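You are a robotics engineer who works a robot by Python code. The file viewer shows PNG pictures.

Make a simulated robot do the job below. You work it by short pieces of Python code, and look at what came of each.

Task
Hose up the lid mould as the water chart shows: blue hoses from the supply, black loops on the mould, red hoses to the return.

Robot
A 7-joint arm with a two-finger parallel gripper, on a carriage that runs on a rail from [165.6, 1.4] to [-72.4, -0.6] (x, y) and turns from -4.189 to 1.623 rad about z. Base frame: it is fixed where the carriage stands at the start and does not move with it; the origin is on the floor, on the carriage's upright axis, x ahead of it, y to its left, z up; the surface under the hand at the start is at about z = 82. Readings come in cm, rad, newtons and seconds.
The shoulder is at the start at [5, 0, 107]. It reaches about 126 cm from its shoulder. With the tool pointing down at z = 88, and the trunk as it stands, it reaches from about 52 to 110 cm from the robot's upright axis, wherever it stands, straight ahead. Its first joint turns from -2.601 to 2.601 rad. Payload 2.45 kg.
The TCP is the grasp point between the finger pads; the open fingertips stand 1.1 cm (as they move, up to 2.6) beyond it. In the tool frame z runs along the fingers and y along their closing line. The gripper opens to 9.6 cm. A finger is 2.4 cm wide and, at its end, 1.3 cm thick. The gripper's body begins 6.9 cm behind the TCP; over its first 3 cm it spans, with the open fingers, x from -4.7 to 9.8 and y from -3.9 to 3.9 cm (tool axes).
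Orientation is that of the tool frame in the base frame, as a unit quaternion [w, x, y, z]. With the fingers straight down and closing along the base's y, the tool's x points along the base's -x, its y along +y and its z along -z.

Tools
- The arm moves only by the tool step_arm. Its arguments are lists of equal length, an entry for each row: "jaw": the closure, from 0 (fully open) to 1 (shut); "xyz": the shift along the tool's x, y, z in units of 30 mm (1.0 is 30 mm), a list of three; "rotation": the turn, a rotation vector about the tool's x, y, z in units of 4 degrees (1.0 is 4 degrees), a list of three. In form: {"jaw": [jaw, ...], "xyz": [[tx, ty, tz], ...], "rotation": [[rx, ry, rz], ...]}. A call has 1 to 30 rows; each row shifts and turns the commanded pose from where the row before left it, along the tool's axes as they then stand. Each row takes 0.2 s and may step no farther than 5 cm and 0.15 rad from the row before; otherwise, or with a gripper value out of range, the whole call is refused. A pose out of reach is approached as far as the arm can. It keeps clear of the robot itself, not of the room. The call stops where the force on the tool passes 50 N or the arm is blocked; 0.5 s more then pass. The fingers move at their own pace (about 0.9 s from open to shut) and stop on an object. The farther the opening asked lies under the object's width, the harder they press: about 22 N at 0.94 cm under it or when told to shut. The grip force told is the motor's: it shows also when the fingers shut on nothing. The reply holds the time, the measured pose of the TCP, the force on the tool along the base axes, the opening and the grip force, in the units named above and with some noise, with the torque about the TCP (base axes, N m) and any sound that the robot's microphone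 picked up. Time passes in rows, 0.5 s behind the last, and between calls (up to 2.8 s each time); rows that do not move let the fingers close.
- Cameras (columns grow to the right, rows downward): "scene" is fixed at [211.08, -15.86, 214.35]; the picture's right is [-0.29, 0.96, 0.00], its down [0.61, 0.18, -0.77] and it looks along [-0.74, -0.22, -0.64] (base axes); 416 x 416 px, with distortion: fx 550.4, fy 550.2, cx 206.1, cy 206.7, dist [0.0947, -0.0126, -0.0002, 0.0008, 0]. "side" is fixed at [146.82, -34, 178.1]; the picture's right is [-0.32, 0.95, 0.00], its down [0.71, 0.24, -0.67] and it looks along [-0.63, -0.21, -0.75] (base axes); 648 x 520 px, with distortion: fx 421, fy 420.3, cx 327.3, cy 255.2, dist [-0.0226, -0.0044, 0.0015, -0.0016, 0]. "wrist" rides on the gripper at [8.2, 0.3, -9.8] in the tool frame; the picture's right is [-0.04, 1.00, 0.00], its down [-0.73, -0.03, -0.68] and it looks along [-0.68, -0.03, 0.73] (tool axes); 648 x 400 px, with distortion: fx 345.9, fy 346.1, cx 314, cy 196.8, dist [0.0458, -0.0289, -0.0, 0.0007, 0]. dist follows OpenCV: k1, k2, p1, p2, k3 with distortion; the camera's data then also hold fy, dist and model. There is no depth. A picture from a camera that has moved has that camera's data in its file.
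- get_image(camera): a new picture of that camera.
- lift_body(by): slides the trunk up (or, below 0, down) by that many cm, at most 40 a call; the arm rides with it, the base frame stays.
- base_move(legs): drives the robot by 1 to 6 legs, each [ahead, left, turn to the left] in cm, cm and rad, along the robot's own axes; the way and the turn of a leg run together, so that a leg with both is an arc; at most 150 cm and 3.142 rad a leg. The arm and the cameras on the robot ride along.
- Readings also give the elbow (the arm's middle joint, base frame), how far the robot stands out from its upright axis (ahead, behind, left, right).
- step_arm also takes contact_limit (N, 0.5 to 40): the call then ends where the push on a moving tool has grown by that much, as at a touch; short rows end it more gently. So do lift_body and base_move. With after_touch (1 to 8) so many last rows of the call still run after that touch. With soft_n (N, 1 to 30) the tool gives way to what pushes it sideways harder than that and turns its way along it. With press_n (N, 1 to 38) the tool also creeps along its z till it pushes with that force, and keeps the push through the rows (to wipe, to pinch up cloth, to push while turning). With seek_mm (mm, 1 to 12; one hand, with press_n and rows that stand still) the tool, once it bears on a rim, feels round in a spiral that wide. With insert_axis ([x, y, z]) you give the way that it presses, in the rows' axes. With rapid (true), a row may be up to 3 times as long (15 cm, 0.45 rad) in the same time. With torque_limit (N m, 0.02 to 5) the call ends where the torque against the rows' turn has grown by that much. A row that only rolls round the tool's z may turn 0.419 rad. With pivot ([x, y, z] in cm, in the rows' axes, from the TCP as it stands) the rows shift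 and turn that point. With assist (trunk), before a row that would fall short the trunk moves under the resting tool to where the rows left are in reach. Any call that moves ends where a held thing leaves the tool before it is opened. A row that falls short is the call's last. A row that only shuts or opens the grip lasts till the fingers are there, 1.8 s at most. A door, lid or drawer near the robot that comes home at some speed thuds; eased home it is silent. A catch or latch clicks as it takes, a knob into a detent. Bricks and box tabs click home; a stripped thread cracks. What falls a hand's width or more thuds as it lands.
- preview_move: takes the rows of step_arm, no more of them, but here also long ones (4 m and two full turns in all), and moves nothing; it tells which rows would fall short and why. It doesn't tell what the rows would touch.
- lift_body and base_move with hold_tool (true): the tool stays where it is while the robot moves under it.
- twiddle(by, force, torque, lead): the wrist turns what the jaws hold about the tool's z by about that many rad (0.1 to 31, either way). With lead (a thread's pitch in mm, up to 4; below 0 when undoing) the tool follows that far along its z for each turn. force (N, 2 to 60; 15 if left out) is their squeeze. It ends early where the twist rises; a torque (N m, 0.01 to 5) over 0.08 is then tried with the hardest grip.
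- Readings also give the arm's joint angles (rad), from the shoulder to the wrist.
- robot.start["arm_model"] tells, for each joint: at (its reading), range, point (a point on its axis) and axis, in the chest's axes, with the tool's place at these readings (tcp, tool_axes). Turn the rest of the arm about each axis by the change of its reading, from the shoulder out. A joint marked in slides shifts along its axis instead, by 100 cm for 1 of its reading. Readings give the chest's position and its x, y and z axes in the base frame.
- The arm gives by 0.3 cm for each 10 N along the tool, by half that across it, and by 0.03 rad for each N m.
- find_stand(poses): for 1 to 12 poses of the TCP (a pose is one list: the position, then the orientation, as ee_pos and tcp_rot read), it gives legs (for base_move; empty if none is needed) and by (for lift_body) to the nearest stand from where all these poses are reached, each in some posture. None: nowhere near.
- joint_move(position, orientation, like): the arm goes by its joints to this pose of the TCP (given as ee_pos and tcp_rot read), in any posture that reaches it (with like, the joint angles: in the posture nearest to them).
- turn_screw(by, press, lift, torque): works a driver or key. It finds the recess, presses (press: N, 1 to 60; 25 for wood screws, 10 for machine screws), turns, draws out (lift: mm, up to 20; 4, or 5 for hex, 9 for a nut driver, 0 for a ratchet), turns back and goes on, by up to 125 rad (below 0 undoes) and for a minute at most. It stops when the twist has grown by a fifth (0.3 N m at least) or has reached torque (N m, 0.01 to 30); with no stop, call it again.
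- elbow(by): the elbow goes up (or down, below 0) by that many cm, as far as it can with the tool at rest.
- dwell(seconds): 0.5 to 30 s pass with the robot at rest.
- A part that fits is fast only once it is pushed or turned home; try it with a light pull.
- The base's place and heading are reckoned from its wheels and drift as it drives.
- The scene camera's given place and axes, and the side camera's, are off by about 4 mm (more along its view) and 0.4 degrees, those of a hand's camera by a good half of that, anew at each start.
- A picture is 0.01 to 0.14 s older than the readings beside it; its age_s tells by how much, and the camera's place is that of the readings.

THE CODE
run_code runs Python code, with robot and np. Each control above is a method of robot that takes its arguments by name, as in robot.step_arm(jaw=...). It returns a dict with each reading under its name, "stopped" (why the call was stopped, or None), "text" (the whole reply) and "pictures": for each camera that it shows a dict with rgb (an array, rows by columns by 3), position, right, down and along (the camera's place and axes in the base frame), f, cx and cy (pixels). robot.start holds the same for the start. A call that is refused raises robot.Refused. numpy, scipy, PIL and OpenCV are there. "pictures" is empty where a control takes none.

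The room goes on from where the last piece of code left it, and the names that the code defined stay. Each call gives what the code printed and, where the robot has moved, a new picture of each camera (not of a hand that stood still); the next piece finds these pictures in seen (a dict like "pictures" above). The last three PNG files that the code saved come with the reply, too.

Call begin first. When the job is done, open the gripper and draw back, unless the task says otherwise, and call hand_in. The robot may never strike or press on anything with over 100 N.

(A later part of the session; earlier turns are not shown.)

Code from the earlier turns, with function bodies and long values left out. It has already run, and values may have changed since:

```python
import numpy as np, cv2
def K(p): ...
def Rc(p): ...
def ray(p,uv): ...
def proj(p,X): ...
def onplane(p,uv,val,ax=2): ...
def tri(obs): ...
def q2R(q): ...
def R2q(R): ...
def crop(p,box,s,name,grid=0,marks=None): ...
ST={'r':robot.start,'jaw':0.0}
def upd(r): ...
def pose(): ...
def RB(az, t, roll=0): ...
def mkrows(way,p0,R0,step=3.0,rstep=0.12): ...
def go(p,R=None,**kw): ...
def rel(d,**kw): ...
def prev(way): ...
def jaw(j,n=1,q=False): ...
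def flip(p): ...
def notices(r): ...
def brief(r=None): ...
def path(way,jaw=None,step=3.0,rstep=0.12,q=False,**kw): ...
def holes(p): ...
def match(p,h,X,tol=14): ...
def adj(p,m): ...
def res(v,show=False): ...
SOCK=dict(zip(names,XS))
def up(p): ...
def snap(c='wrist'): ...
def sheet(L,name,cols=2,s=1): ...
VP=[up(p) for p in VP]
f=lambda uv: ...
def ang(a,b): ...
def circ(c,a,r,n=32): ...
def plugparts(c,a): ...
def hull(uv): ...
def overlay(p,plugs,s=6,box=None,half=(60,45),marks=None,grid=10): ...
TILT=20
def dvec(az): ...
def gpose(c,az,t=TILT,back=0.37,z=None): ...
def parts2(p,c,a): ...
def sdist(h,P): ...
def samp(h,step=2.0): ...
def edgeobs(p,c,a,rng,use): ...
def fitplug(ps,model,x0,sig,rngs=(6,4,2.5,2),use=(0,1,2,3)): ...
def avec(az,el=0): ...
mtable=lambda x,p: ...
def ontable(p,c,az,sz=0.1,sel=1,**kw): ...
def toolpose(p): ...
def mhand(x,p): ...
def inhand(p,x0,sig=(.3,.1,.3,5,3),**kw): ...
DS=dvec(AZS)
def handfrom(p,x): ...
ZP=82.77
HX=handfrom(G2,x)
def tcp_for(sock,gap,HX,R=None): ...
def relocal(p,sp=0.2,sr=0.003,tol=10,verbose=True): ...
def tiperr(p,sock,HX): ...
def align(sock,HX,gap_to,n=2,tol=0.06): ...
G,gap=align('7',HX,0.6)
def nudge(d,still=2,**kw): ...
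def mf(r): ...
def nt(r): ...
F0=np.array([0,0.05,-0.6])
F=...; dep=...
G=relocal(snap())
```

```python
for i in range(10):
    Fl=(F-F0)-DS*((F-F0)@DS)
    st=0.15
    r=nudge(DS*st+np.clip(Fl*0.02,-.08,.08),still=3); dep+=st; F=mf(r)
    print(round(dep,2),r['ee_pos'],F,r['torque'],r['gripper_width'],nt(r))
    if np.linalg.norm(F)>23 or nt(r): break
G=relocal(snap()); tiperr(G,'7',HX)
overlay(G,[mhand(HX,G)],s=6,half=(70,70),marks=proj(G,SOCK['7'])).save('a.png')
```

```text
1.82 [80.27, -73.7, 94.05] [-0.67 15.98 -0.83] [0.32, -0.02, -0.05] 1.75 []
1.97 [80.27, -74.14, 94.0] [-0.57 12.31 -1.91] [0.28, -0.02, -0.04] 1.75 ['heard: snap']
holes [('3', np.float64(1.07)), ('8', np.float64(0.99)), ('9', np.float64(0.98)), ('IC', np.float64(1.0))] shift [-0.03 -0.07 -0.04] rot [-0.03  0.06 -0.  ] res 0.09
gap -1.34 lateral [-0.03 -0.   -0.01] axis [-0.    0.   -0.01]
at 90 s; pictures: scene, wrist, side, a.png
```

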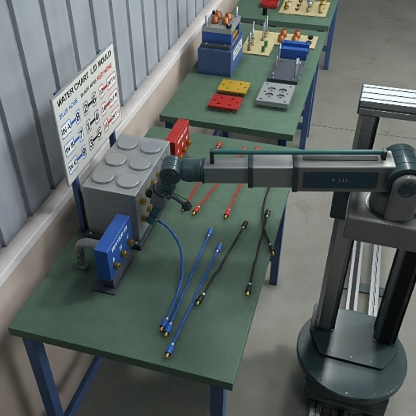

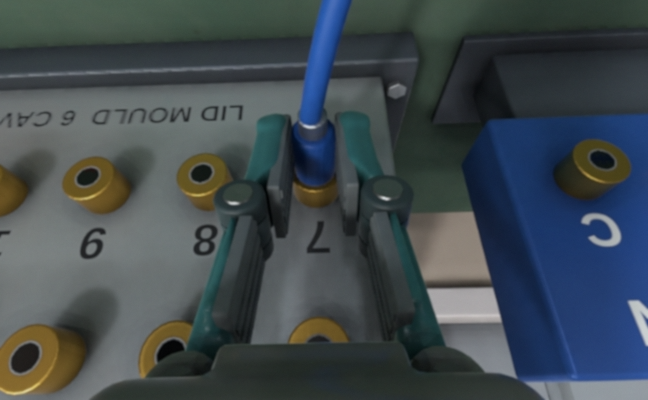

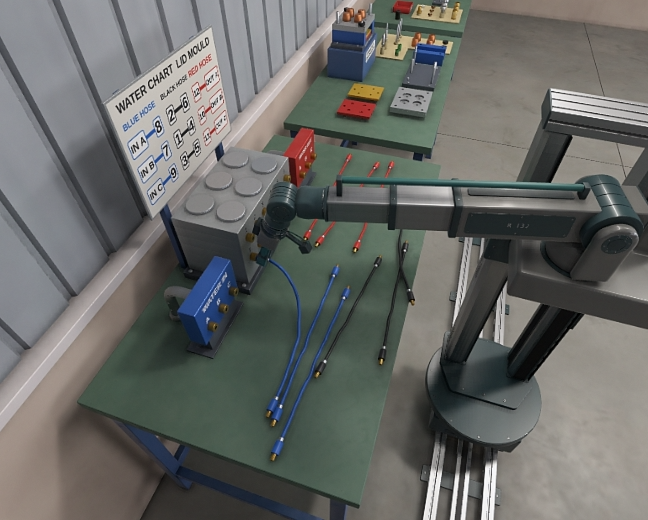

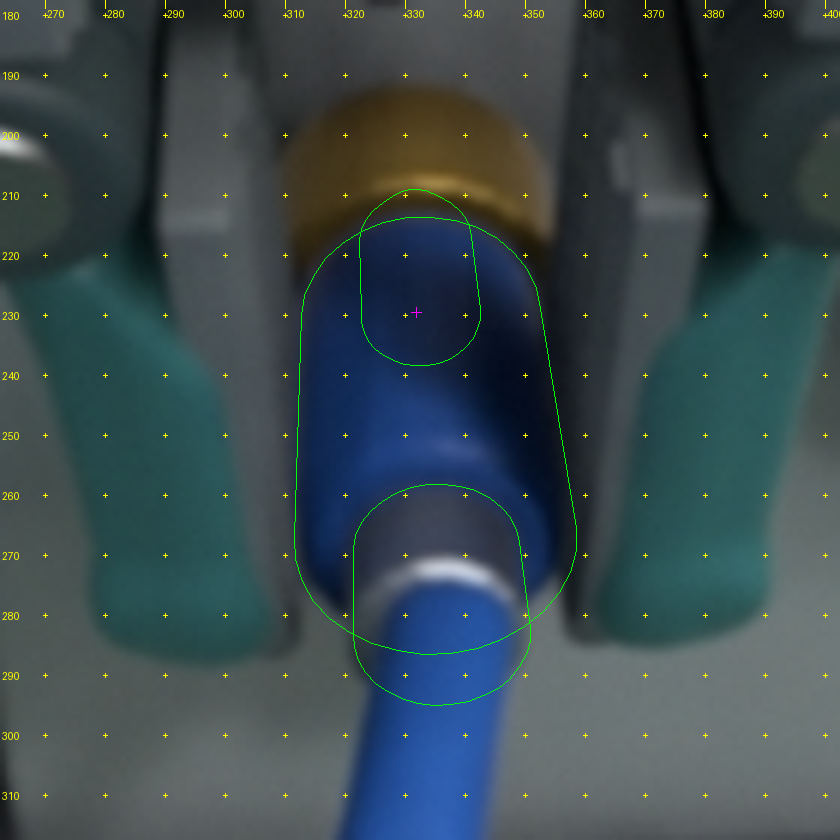

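```python
r=nudge(DS*0.1,still=3); print(r['ee_pos'],mf(r),nt(r))
for i in range(8):
    r=nudge(-DS*0.2,still=3); F=mf(r); print(r['ee_pos'],F,nt(r))
    if F@DS>4: break
G=relocal(snap()); tiperr(G,'7',HX)
r=nudge(DS*0.05*(F@DS),still=3); print(r['ee_pos'],mf(r),nt(r))
jaw(0.66)
Rt=pose()[1]; rel(-Rt[:,2]*6,step=1.5,contact_limit=6)
G=relocal(snap())
overlay(G,[(SOCK['7']-DS*1.4,DS)],s=6,half=(70,60)).save('a.png')
```

```text
[80.25, -74.2, 93.99] [-1.82 13.33 -1.56] []
[80.24, -74.19, 93.98] [-0.81  9.31 -1.08] []
[80.24, -74.18, 93.96] [-1.34  4.93 -0.78] []
[80.24, -74.17, 93.95] [-0.1   0.8  -0.62] []
[80.18, -74.2, 93.97] [-0.86 -4.49 -0.07] []
holes [('3', np.float64(1.05)), ('8', np.float64(0.97)), ('9', np.float64(0.97)), ('IC', np.float64(1.01))] shift [-0.05  0.01  0.06] rot [-0.   -0.02  0.07] res 0.11
gap -1.44 lateral [-0.03 -0.   -0.  ] axis [-0.    0.    0.01]
[80.19, -74.21, 93.98] [-2.36 -0.79 -1.93] []
t 95.8 pos [80.2, -74.21, 93.99] F [-0.7, 0.2, 0.6] T [0.02, 0.01, -0.01] w 3.29 g 0.1 q [ 1.36  1.52  0.11  0.12 -0.07 -1.18  0.22] ['mean force: [-0.99, -0.19, -0.68]']
t 98.7 pos [80.29, -72.09, 99.77] F [-0.2, -0.8, 0.3] T [-0.01, -0.03, -0.02] w 3.29 g 0.0 q [ 1.35  1.61  0.1   0.11 -0.07 -1.27  0.22] []
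holes [('1', np.float64(0.99)), ('3', np.float64(0.98)), ('8', np.float64(0.91)), ('9', np.float64(0.89)), ('10', np.float64(0.88)), ('IC', np.float64(0.91))] shift [-0.02 -0.05 -0.01] rot [ 0.05  0.09 -0.03] res 0.25
at 99 s; pictures: scene, wrist, side, a.png
```

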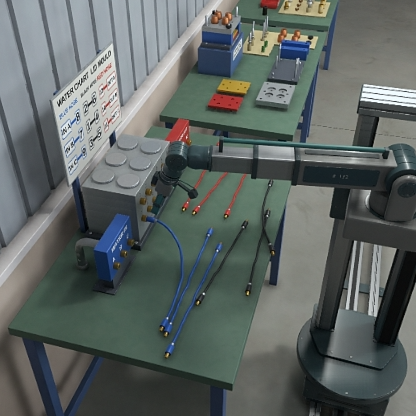

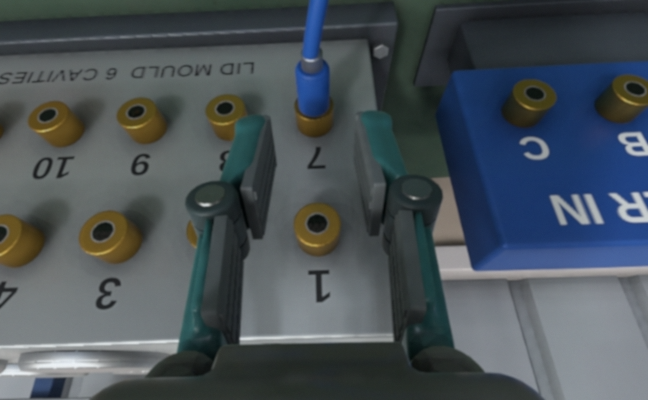

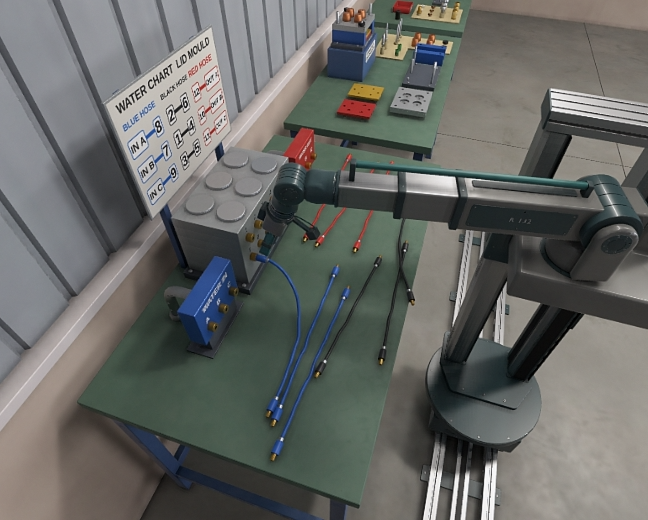

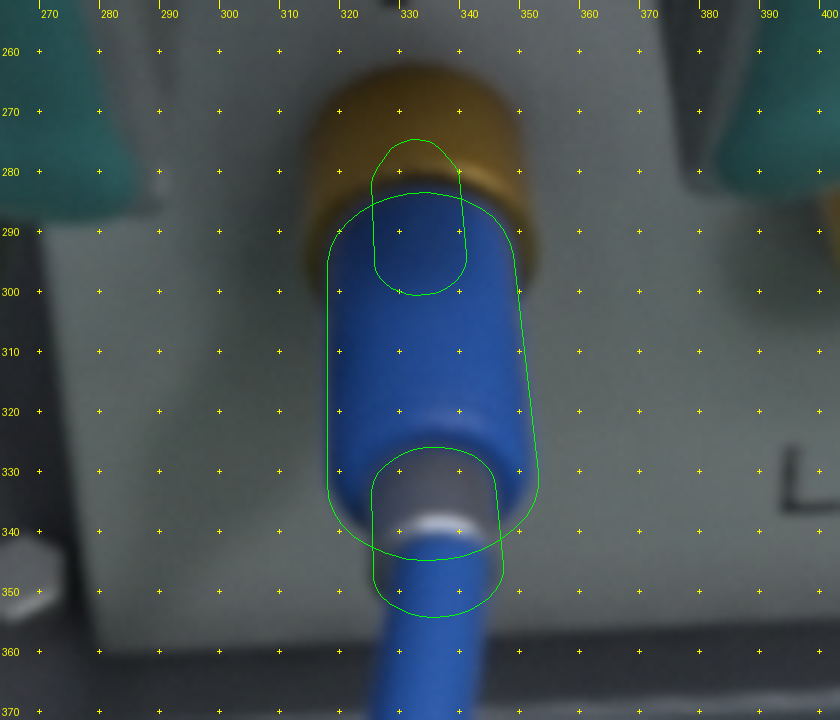

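```python
path([([84,-66,102],None),([111,-58,93],RB(5,0))],jaw=0.0)
G=snap(); crop(G,(0,0,648,400),2,'a.png',grid=50)
```

```text
t 102.7 pos [110.93, -57.95, 92.63] F [0.8, 0.2, -0.2] T [-0.02, -0.01, -0.01] w 9.58 g 0.1 q [ 0.91  1.52  0.14  0.14 -0.01 -1.52 -1.  ] []
at 103 s; pictures: scene, wrist, side, a.png
```

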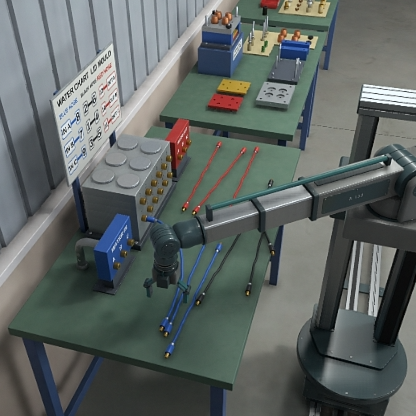

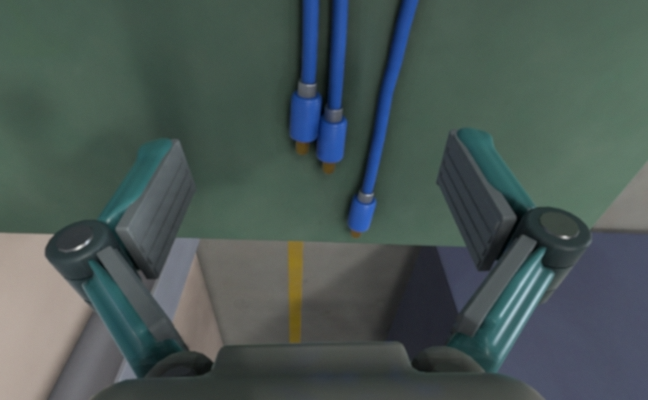

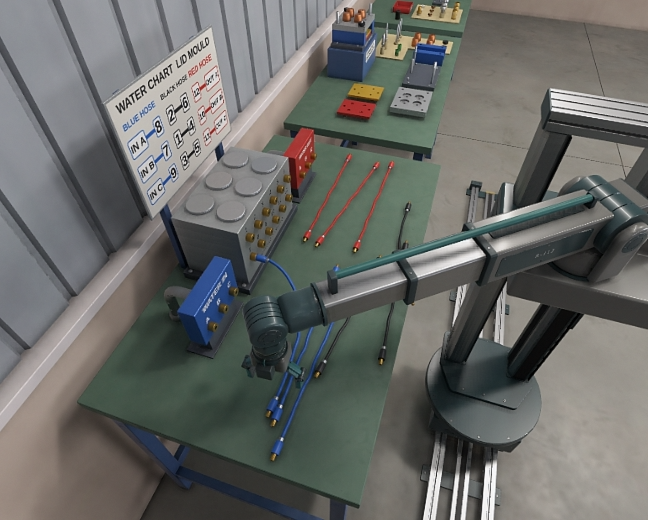

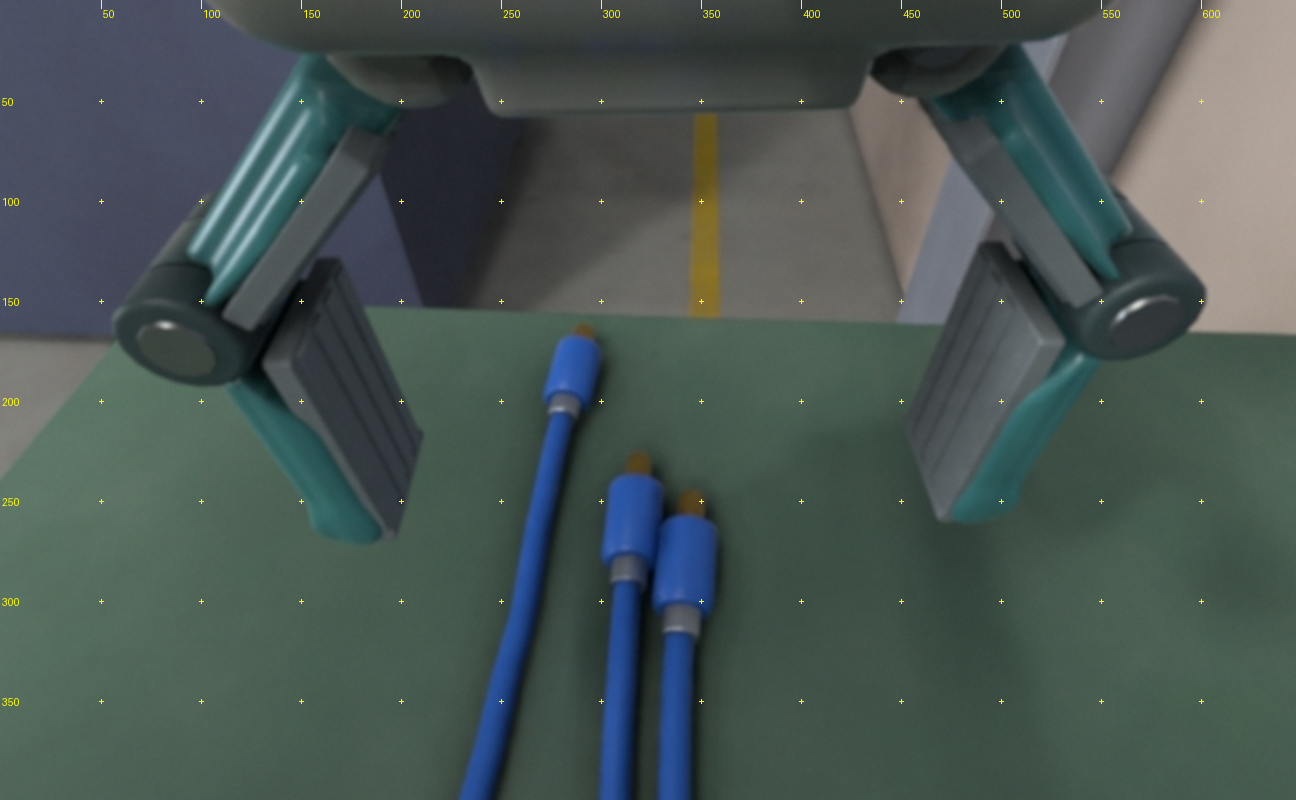

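```python
def hover(c,az,h=3.2,w=0.58,t=TILT,via=None,**kw):
    p,R=gpose(c,az,t)
    path((via or [])+[(p+[0,0,h+3],R)],jaw=w,q=True)
    if ST['r']['bad']: return None
    go(p+[0,0,h],R,step=1.5)
    G=snap(); x=ontable(G,[c[0],c[1],c[2] if len(c)>2 else ZP],az,sz=0.02,sel=0.2,rngs=(10,6,4,2.5),**kw)
    im=overlay(G,[mtable(x,0)],s=4,half=(110,90)); im.save('a.png'); ST['G']=G
    return x
def descend(x,t=TILT,z=None,back=0.37,w=None):
    # correct by the offset seen in the last picture, then go down
    t0,R0=toolpose(ST['G']); p,R=gpose(x[:3],x[3],t,back,z); p[2]-=0.06
    off=pose()[0]-t0
    go([p[0]+off[0],p[1]+off[1],pose()[0][2]],R,step=1,q=True,jaw=w)
    r=rel([0,0,p[2]-t0[2]],step=0.6,contact_limit=4)
    if r['stopped']: rel([0,0,0.12])
    G=snap(); ST['G']=G
    x2=ontable(G,x[:3],x[3],sz=0.02,sel=0.2); H=handfrom(G,x2); print('H',H)
    overlay(G,[mtable(x2,0)],s=4,half=(110,90)).save('a.png')
    return H
c2=onplane(VP[2],(366,288),ZP); print(c2)
x=hover(c2,180,via=[([95,-60,101],RB(-70,10)),([78,-60,100],RB(-150,15))])
```

```text
[ 71.03 -57.21  82.77]
t 109.6 pos [72.29, -57.14, 88.23] F [0.2, -0.2, 0.4] T [0.02, -0.02, 0.01] w 4.04 g 0.1 q [ 1.33  1.42  0.07  0.07 -0.34 -1.52  1.84] []
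plug [ 71.21 -57.17  82.78 179.9    0.18] err 0.46 151
at 110 s; pictures: scene, wrist, side, a.png
```

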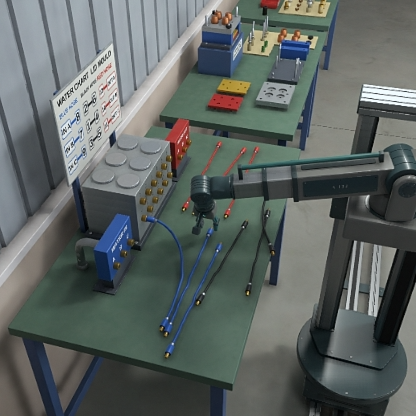

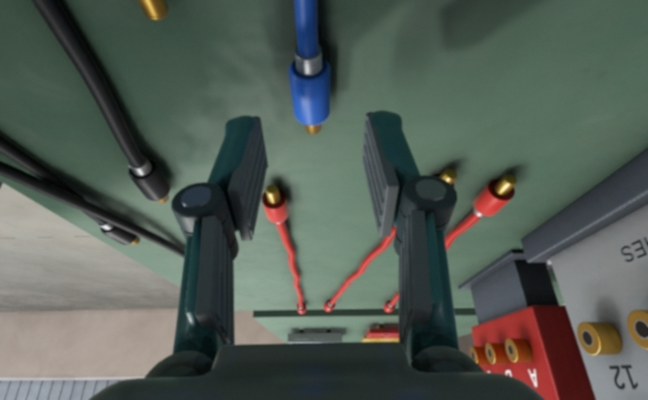

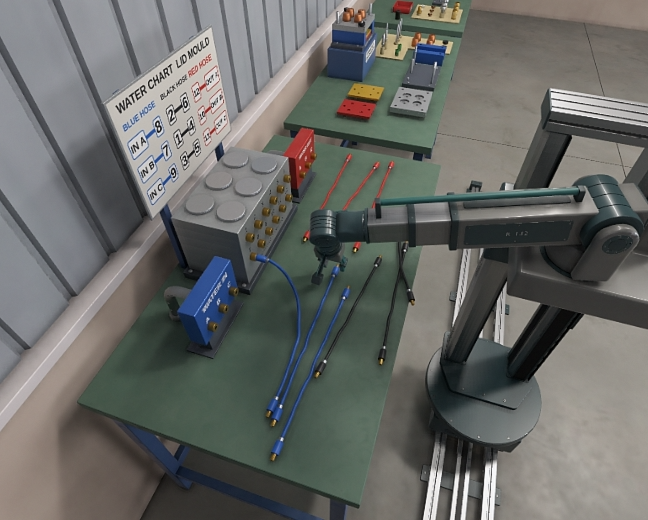

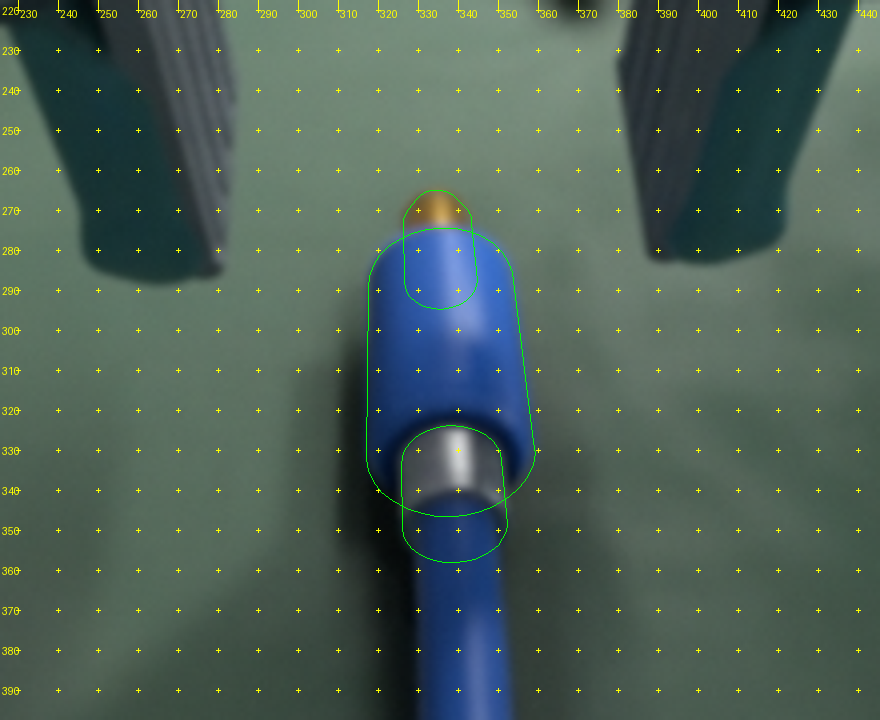

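```python
def grip(H):
    r=jaw(1.0); H=H.copy(); H[1]=0.11; H[4]=0; return H
def show(G,HX,sock=None,name='a.png',s=6):
    im=overlay(G,[mhand(HX,G)],s=s,half=(70,70),marks=None if sock is None else proj(G,SOCK[sock]))
    if name: im.save(name)
    return im
HX=grip(descend(x))
rel([0,0,5],step=1.5,q=True)
p,R=tcp_for('8',2.5,HX)
path([([72,-61,93],RB(225,20)),(p,R)],step=2,rstep=0.1)
G,gap=align('8',HX,0.6); show(G,HX,'8');
```

```text
t 111.9 pos [72.21, -57.27, 84.93] F [0.3, -0.5, -1.8] T [-0.02, 0.02, -0.03] w 4.04 g 0.0 q [ 1.34  1.36  0.07  0.08 -0.34 -1.46  1.87] []
plug [ 71.18 -57.14  82.73 179.74   0.76] err 0.31 142
H [-0.32 -0.08  2.53 19.07  0.03]
t 112.9 pos [72.21, -57.27, 84.93] F [0.6, 0.3, -0.1] T [-0.01, -0.01, 0.03] w 1.79 g 21.7 q [ 1.34  1.36  0.07  0.08 -0.34 -1.46  1.87] ['mean force: [-0.16, -0.05, -0.09]']
t 117.9 pos [75.02, -70.11, 94.12] F [0.3, 0.3, -0.4] T [0.0, 0.0, -0.05] w 1.79 g 22.0 q [ 1.42  1.52  0.09  0.09 -0.05 -1.19  0.15] []
holes [('4', np.float64(1.01)), ('8', np.float64(0.94)), ('10', np.float64(0.94)), ('11', np.float64(0.91))] shift [0.09 0.03 0.02] rot [0.01 0.01 0.07] res 0.14
gap 2.54 lateral [ 0.05  0.   -0.01] axis [-0. -0.  0.]
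gap 0.59 lateral [ 0.08  0.   -0.09] axis [-0.  0.  0.]
gap 0.54 lateral [-0.02 -0.   -0.01] axis [-0. -0.  0.]
at 120 s; pictures: scene, wrist, side, a.png
```

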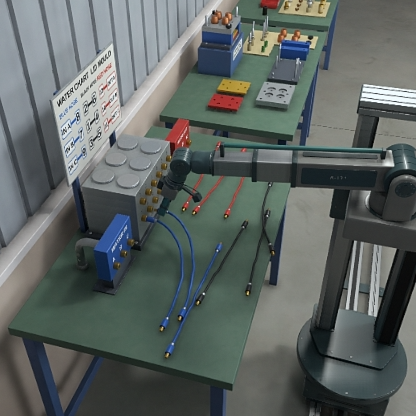

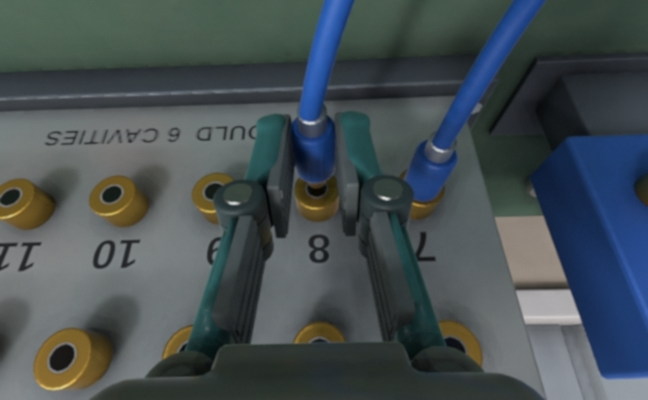

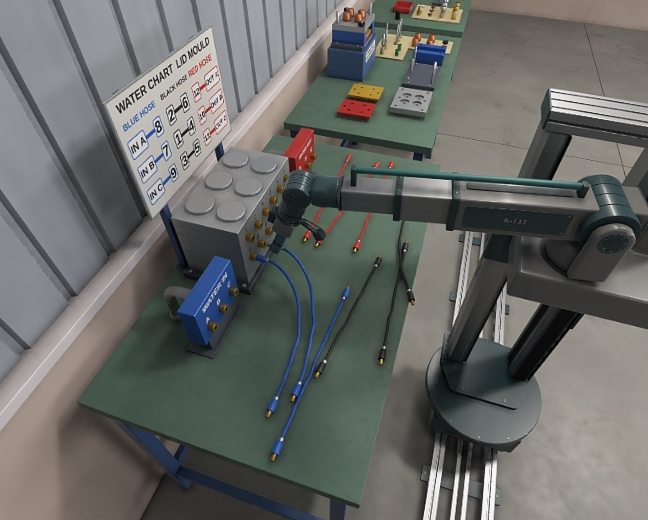

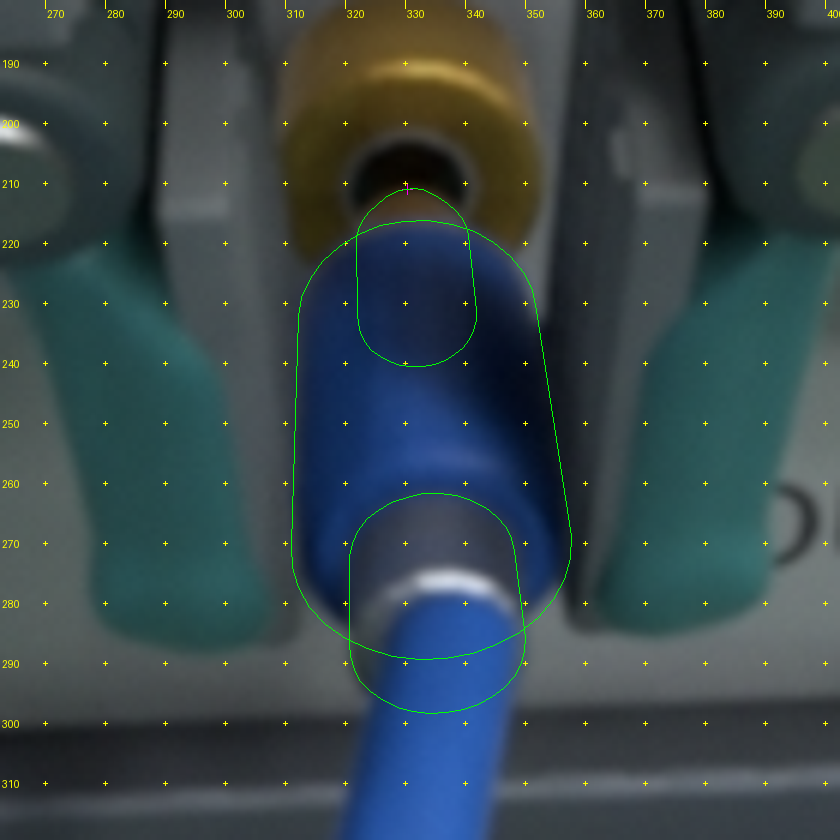

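```python
def insert(sock,HX,gap,fmax=24):
    r=nudge([0,0,0],still=4); F0=mf(r); F=F0; dep=-gap; snapped=False; log=[]
    for i in range(45):
        dF=F-F0; ax=-dF@DS; Fl=dF+DS*ax; nl=np.linalg.norm(Fl)
        true=dep-0.048*max(ax,0)
        st=0.2 if ax<1.5 and nl<1.5 else (0.15 if nl<2.2 else 0.03)
        if true>0.45 and nl<3.5: st=0.2
        if (true<0.4 and ax>9) or ax>fmax: print('BLOCKED'); break
        corr=np.clip(Fl*(0.03 if true<0.45 else 0.02),-.12,.12) if nl>0.8 else 0
        r=nudge(DS*st+corr,still=3); dep+=st; F=mf(r)
        log.append('%.2f:%s'%(dep,np.round(F-F0,1).tolist()))
        if any('snap' in l or 'click' in l for l in nt(r)): snapped=True; print(nt(r)); break
        if nt(r): print(nt(r)); break
    print(' '.join(log)); ST['F0']=F0
    if not snapped:
        G=relocal(snap()); tiperr(G,sock,HX); show(G,HX,sock); return False
    ax=-(F-F0)@DS
    r=nudge(DS*0.05,still=2); r=nudge(-DS*(0.047*ax+0.05),still=3); F=mf(r)
    for i in range(4):
        if (F-F0)@DS>4: break
        r=nudge(-DS*0.15,still=3); F=mf(r)
    G=relocal(snap(),verbose=False); g,l=tiperr(G,sock,HX); show(G,HX,sock)
    print('pull',round((F-F0)@DS,1),nt(r)); ok=(F-F0)@DS>3.5 and g<-1.1
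    nudge(DS*0.047*((F-F0)@DS),still=2)
    return ok
def release(w=0.66,up=6):
    jaw(w,q=True); Rt=pose()[1]; rel(-Rt[:,2]*up,step=1.5,contact_limit=6)
ok=insert('8',HX,gap); print(ok)
if ok: release()
```

```text
['heard: snap']
-0.34:[0.8, -0.1, -0.4] -0.14:[0.4, 0.4, -0.6] 0.06:[0.5, -0.1, -0.6] 0.26:[0.2, 0.6, -0.6] 0.46:[0.4, 1.1, -1.4] 0.66:[0.4, 3.0, -0.6] 0.86:[0.5, 5.1, -0.5] 1.06:[-0.1, 4.4, -0.7] 1.26:[0.1, 6.8, -0.9] 1.46:[-0.7, 10.0, -0.7] 1.66:[0.0, 13.1, -0.8] 1.86:[-0.2, 15.6, -1.7] 2.06:[-0.4, 12.2, -0.5]
gap -1.54 lateral [-0.02 -0.   -0.01] axis [-0.    0.    0.01]
pull 6.2 []
True
t 142.0 pos [75.04, -72.21, 99.77] F [0.0, 0.1, -0.8] T [-0.04, 0.0, -0.01] w 3.3 g 0.0 q [ 1.43  1.61  0.1   0.1  -0.05 -1.28  0.14] []
at 142 s; pictures: scene, wrist, side, a.png
```

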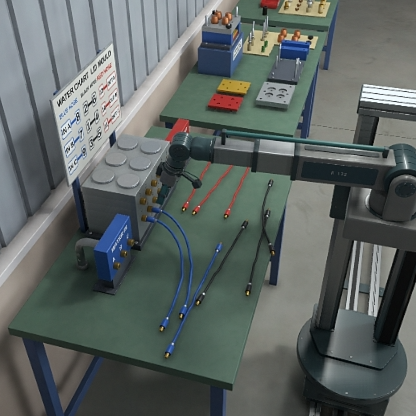

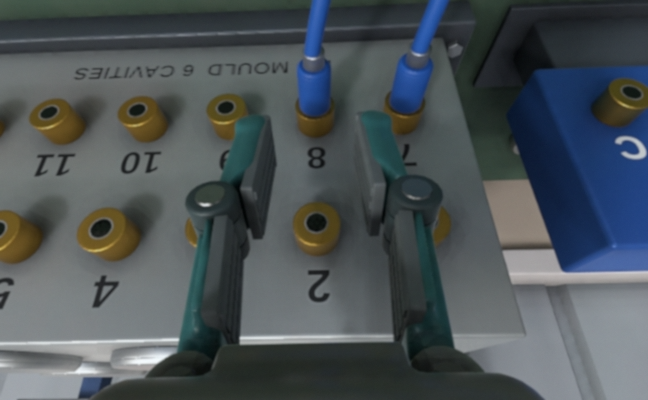

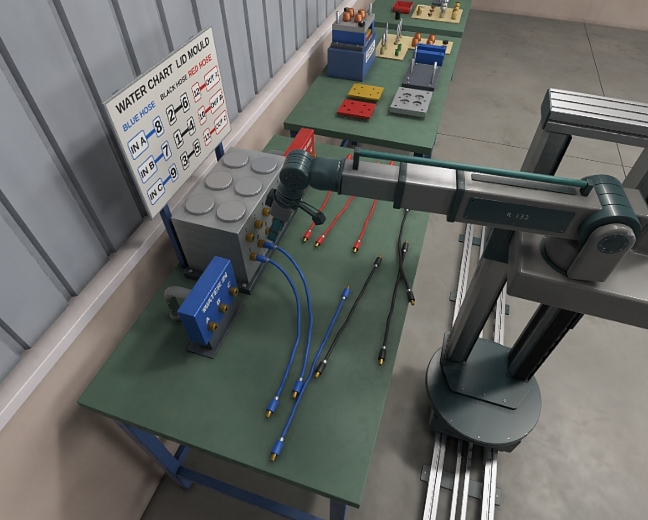

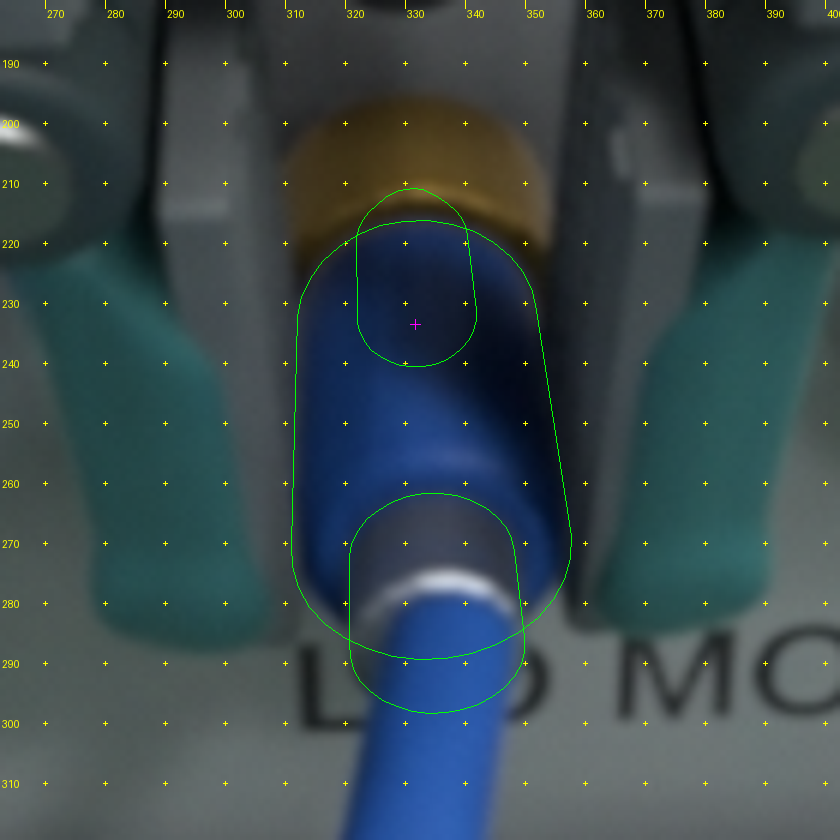

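```python
tp=onplane(VP[2],(483,364),ZP); print(tp)
x=hover(tp+[2.8,0,0],180,via=[([75,-64,102],None),([77,-55,98],RB(-150,15))])
```

```text
[ 75.16 -51.81  82.77]
t 146.8 pos [79.31, -51.83, 88.22] F [0.4, 0.3, 0.0] T [0.04, -0.01, 0.01] w 3.95 g 0.1 q [ 1.19  1.41  0.06  0.06 -0.32 -1.55  1.99] []
plug [ 77.99 -51.9   82.77 176.92   0.1 ] err 0.34 150
at 147 s; pictures: scene, wrist, side, a.png
```

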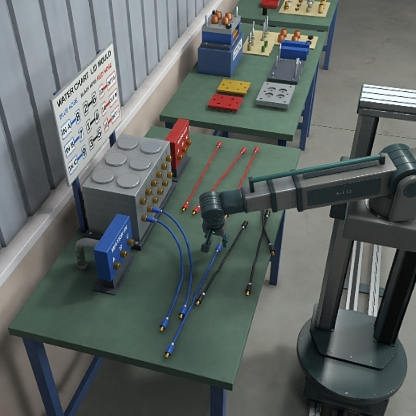

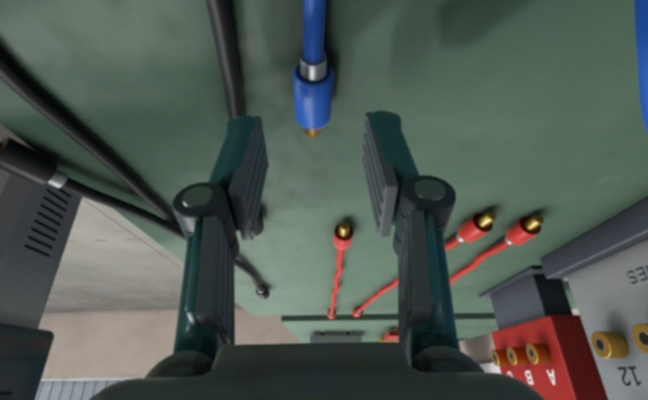

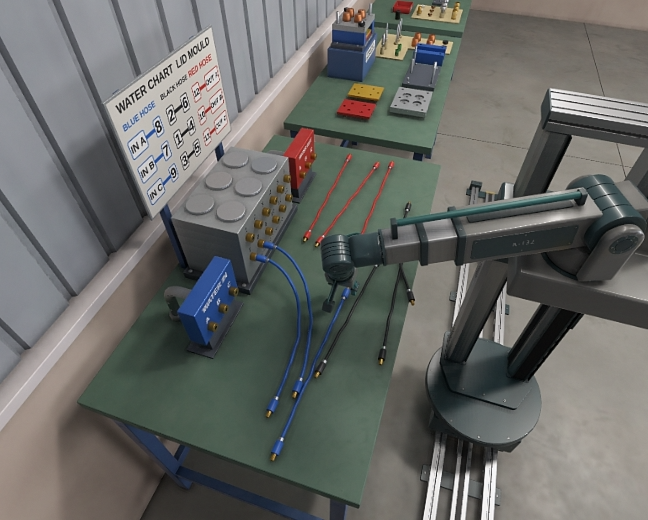

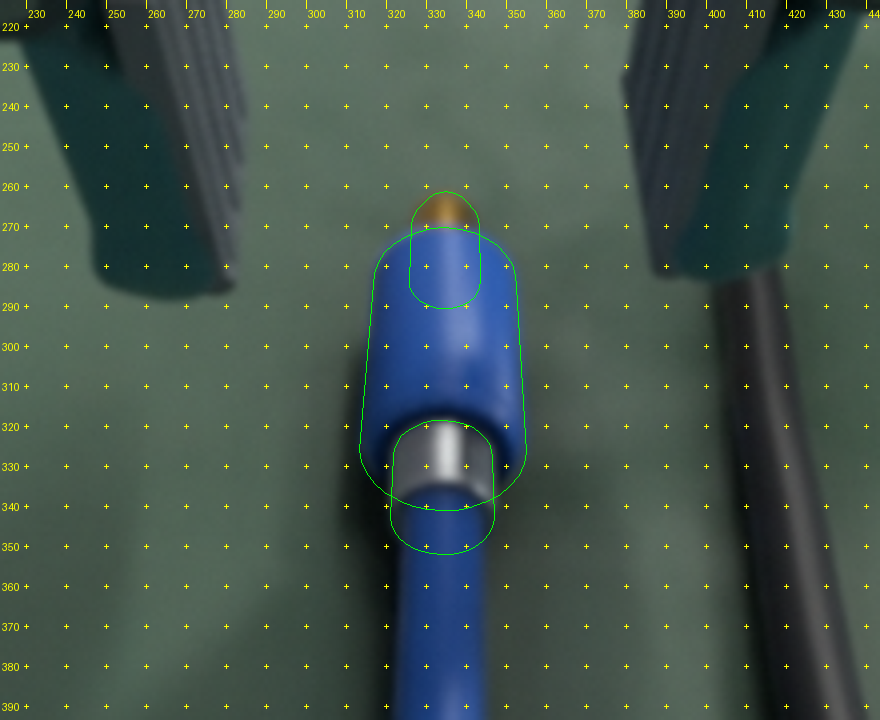

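```python
def ontable(p,c,az,sz=0.002,sel=0.02,el=0,**kw):
    if sz==0.02: sz=0.002; sel=0.02
    x,e,O=fitplug([p],mtable,[*c,az,el],[1,1,sz,10,sel],**kw); print('plug',x,'err',round(e,2),len(O[0])); return x
HX=grip(descend(x,w=0.67))
rel([0,0,5],step=1.5,q=True)
p,R=tcp_for('9',2.5,HX)
path([([70,-55,92],RB(195,20)),([68,-62,94],RB(235,20)),(p,R)],step=2,rstep=0.1)
G,gap=align('9',HX,0.6); show(G,HX,'9');
```

```text
t 149.4 pos [78.85, -52.18, 84.78] F [0.1, 0.4, -0.9] T [0.01, 0.02, 0.03] w 3.17 g 0.1 q [ 1.2   1.35  0.06  0.06 -0.32 -1.5   2.04] []
plug [ 77.97 -51.95  82.77 176.75   0.01] err 0.4 135
H [-0.4  -0.12  2.38 19.77 -0.52]
t 150.1 pos [78.85, -52.18, 84.8] F [0.7, -1.4, 1.3] T [-0.01, -0.01, 0.01] w 1.78 g 21.7 q [ 1.2   1.35  0.06  0.06 -0.32 -1.5   2.04] ['mean force: [-0.23, -0.08, 0.39]']
t 155.7 pos [69.57, -70.38, 93.8] F [0.0, -0.4, -0.9] T [-0.03, -0.01, -0.01] w 1.74 g 22.0 q [ 1.51  1.52  0.09  0.09 -0.03 -1.17  0.06] []
holes [('1', np.float64(1.05)), ('5', np.float64(1.02)), ('9', np.float64(0.94)), ('11', np.float64(0.93)), ('12', np.float64(0.92))] shift [-0.06  0.01  0.04] rot [ 0.    0.04 -0.05] res 0.1
gap 2.46 lateral [-0.25 -0.   -0.19] axis [-0.  0.  0.]
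gap 0.59 lateral [-0.02 -0.    0.06] axis [-0.01 -0.    0.  ]
gap 0.58 lateral [-0.02 -0.   -0.06] axis [-0.01 -0.    0.  ]
at 158 s; pictures: scene, wrist, side, a.png
```

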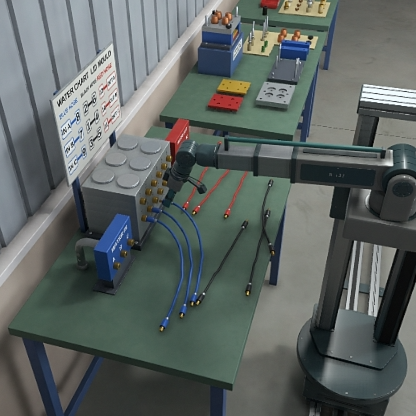

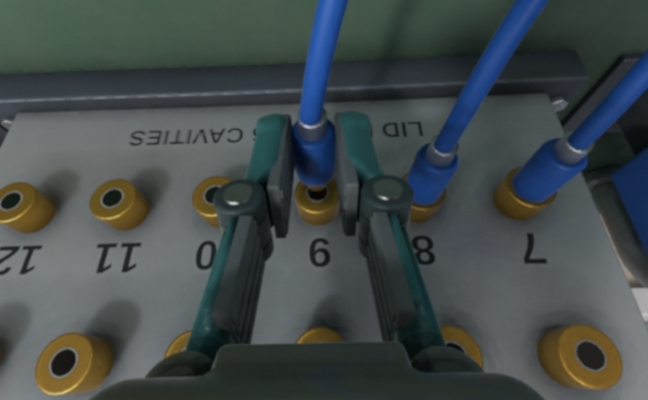

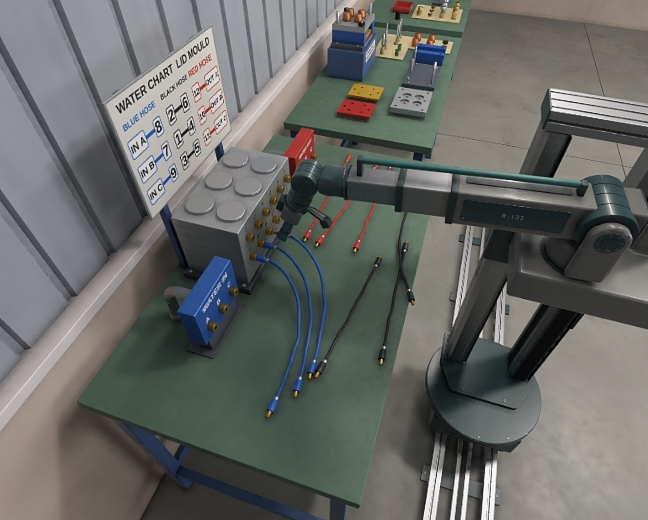

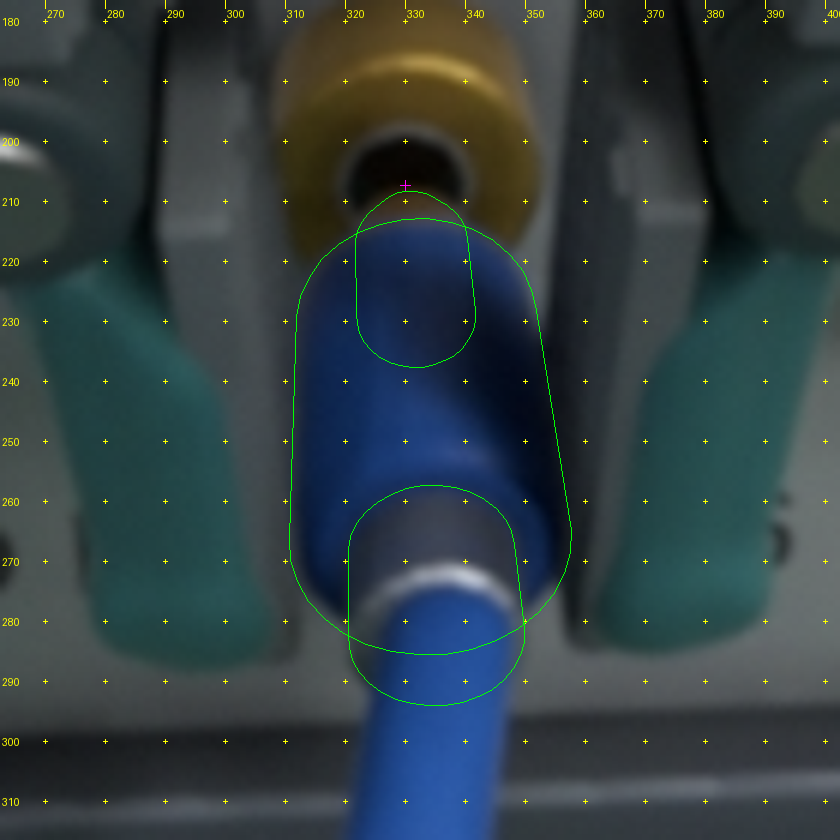

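```python
ok=insert('9',HX,gap); print(ok)
if ok:
    release()
    path([([72,-66,103],None),([90,-60,103],RB(-30,5)),([104,-56,97],RB(5,-5))],jaw=0.0)
    G=snap(); crop(G,(0,0,648,400),2,'a.png',grid=50)
```

```text
['heard: snap']
-0.38:[-0.0, -0.1, 0.3] -0.18:[0.1, 0.0, 0.2] 0.02:[0.0, -0.2, -0.2] 0.22:[-0.4, 0.1, 0.1] 0.42:[-1.0, 1.6, 1.2] 0.57:[-1.5, 3.3, 0.3] 0.72:[-0.2, 4.5, 0.3] 0.92:[-0.9, 4.2, -0.1] 1.12:[-0.3, 6.4, 0.1] 1.32:[0.1, 9.0, 0.5] 1.52:[-0.6, 12.5, 1.5] 1.72:[0.6, 15.2, -0.2] 1.92:[0.8, 12.3, -1.1]
gap -1.47 lateral [-0.01 -0.    0.02] axis [-0. -0.  0.]
pull 5.1 []
True
t 178.1 pos [69.72, -72.2, 99.61] F [-0.4, -1.3, 0.6] T [-0.01, 0.0, -0.04] w 3.27 g 0.0 q [ 1.51  1.61  0.1   0.1  -0.02 -1.26  0.06] []
t 182.3 pos [103.96, -56.03, 96.96] F [0.5, 0.2, 0.3] T [0.04, 0.01, -0.03] w 9.6 g 0.0 q [ 0.95  1.58  0.12  0.12 -0.07 -1.63 -1.03] []
at 182 s; pictures: scene, wrist, side, a.png
```

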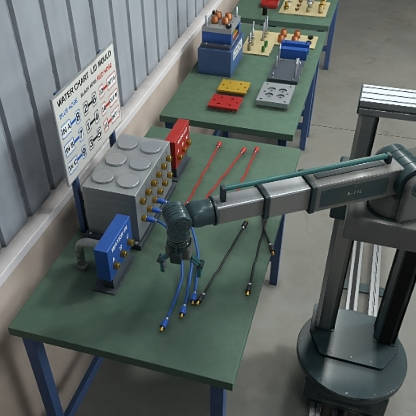

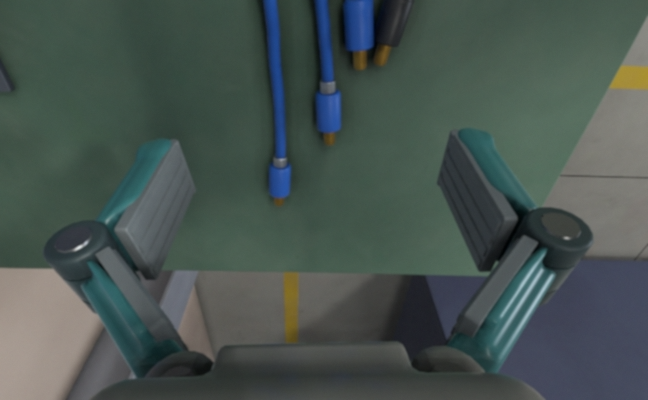

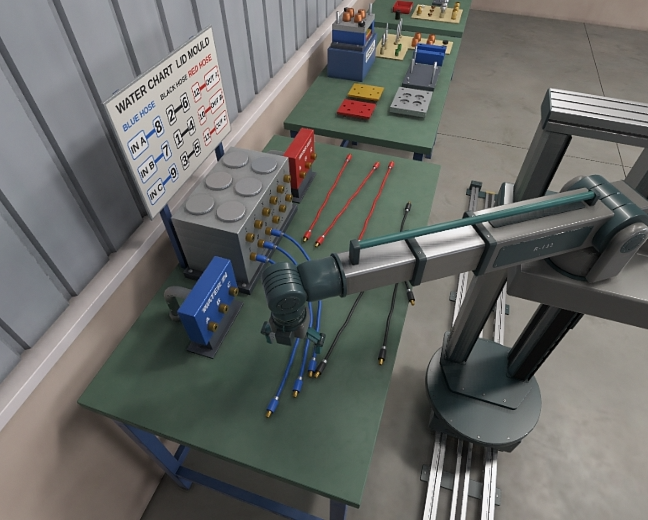

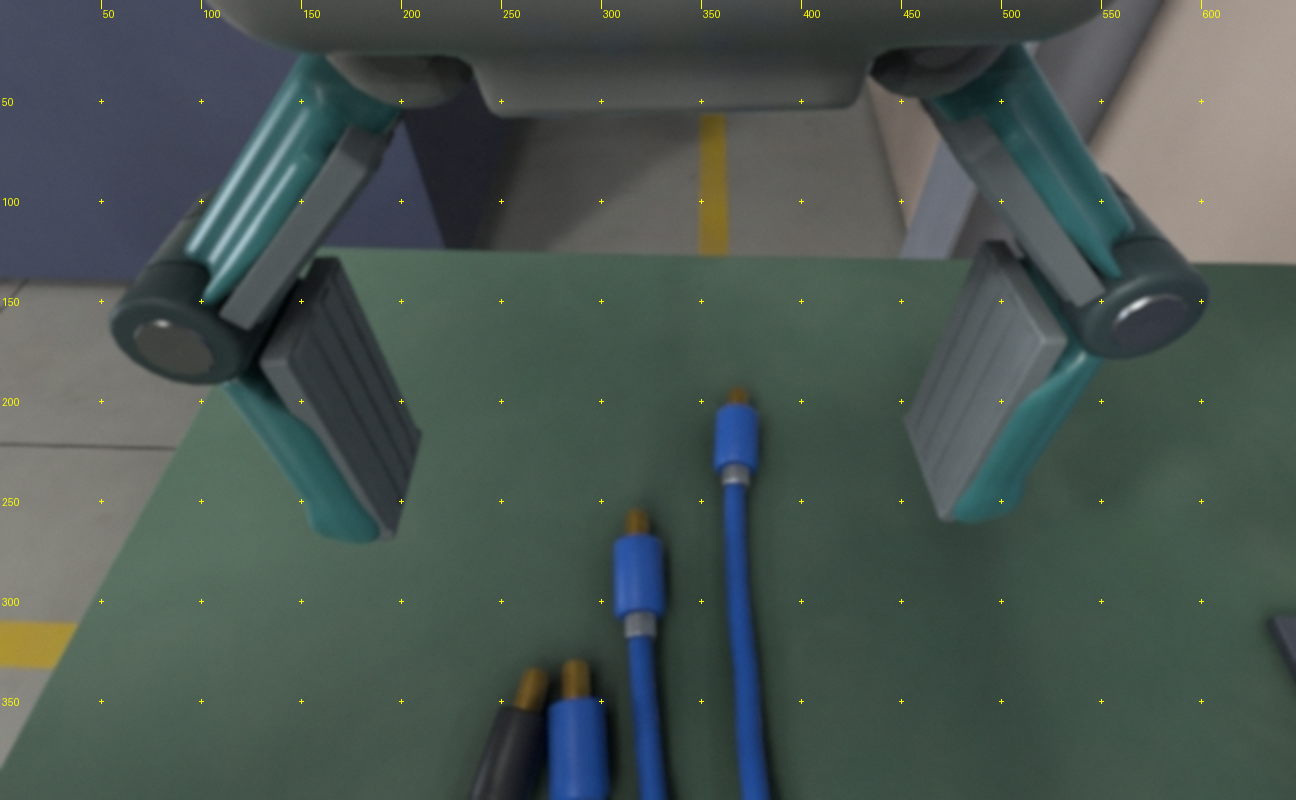

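```python
def guess(G,uv_tip,uv_rear,z=ZP):
    a=onplane(G,uv_tip,z);b=onplane(G,uv_rear,z); d=a-b
    az=np.degrees(np.arctan2(d[1],d[0])); c=(a+b)/2-dvec(az)*0.3; print('guess',c,round(az,1),'len',round(np.linalg.norm(d),2)); return c,az
c7,a7=guess(G,(368.5,195),(367,244)); c8,a8=guess(G,(318,255),(320,318))
x=hover(c7,a7,w=0.62)
```

```text
guess [113.74 -58.49  82.77] -2.6 len 5.13
guess [107.52 -54.74  82.77] 5.5 len 5.01
t 184.8 pos [112.58, -58.4, 88.14] F [-0.1, 0.2, -0.5] T [0.03, 0.01, -0.01] w 3.68 g 0.0 q [ 0.98  1.44  0.13  0.13  0.29 -1.24 -1.  ] []
plug [113.73 -58.49  82.77  -2.36   0.  ] err 0.35 154
at 185 s; pictures: scene, wrist, side, a.png
```

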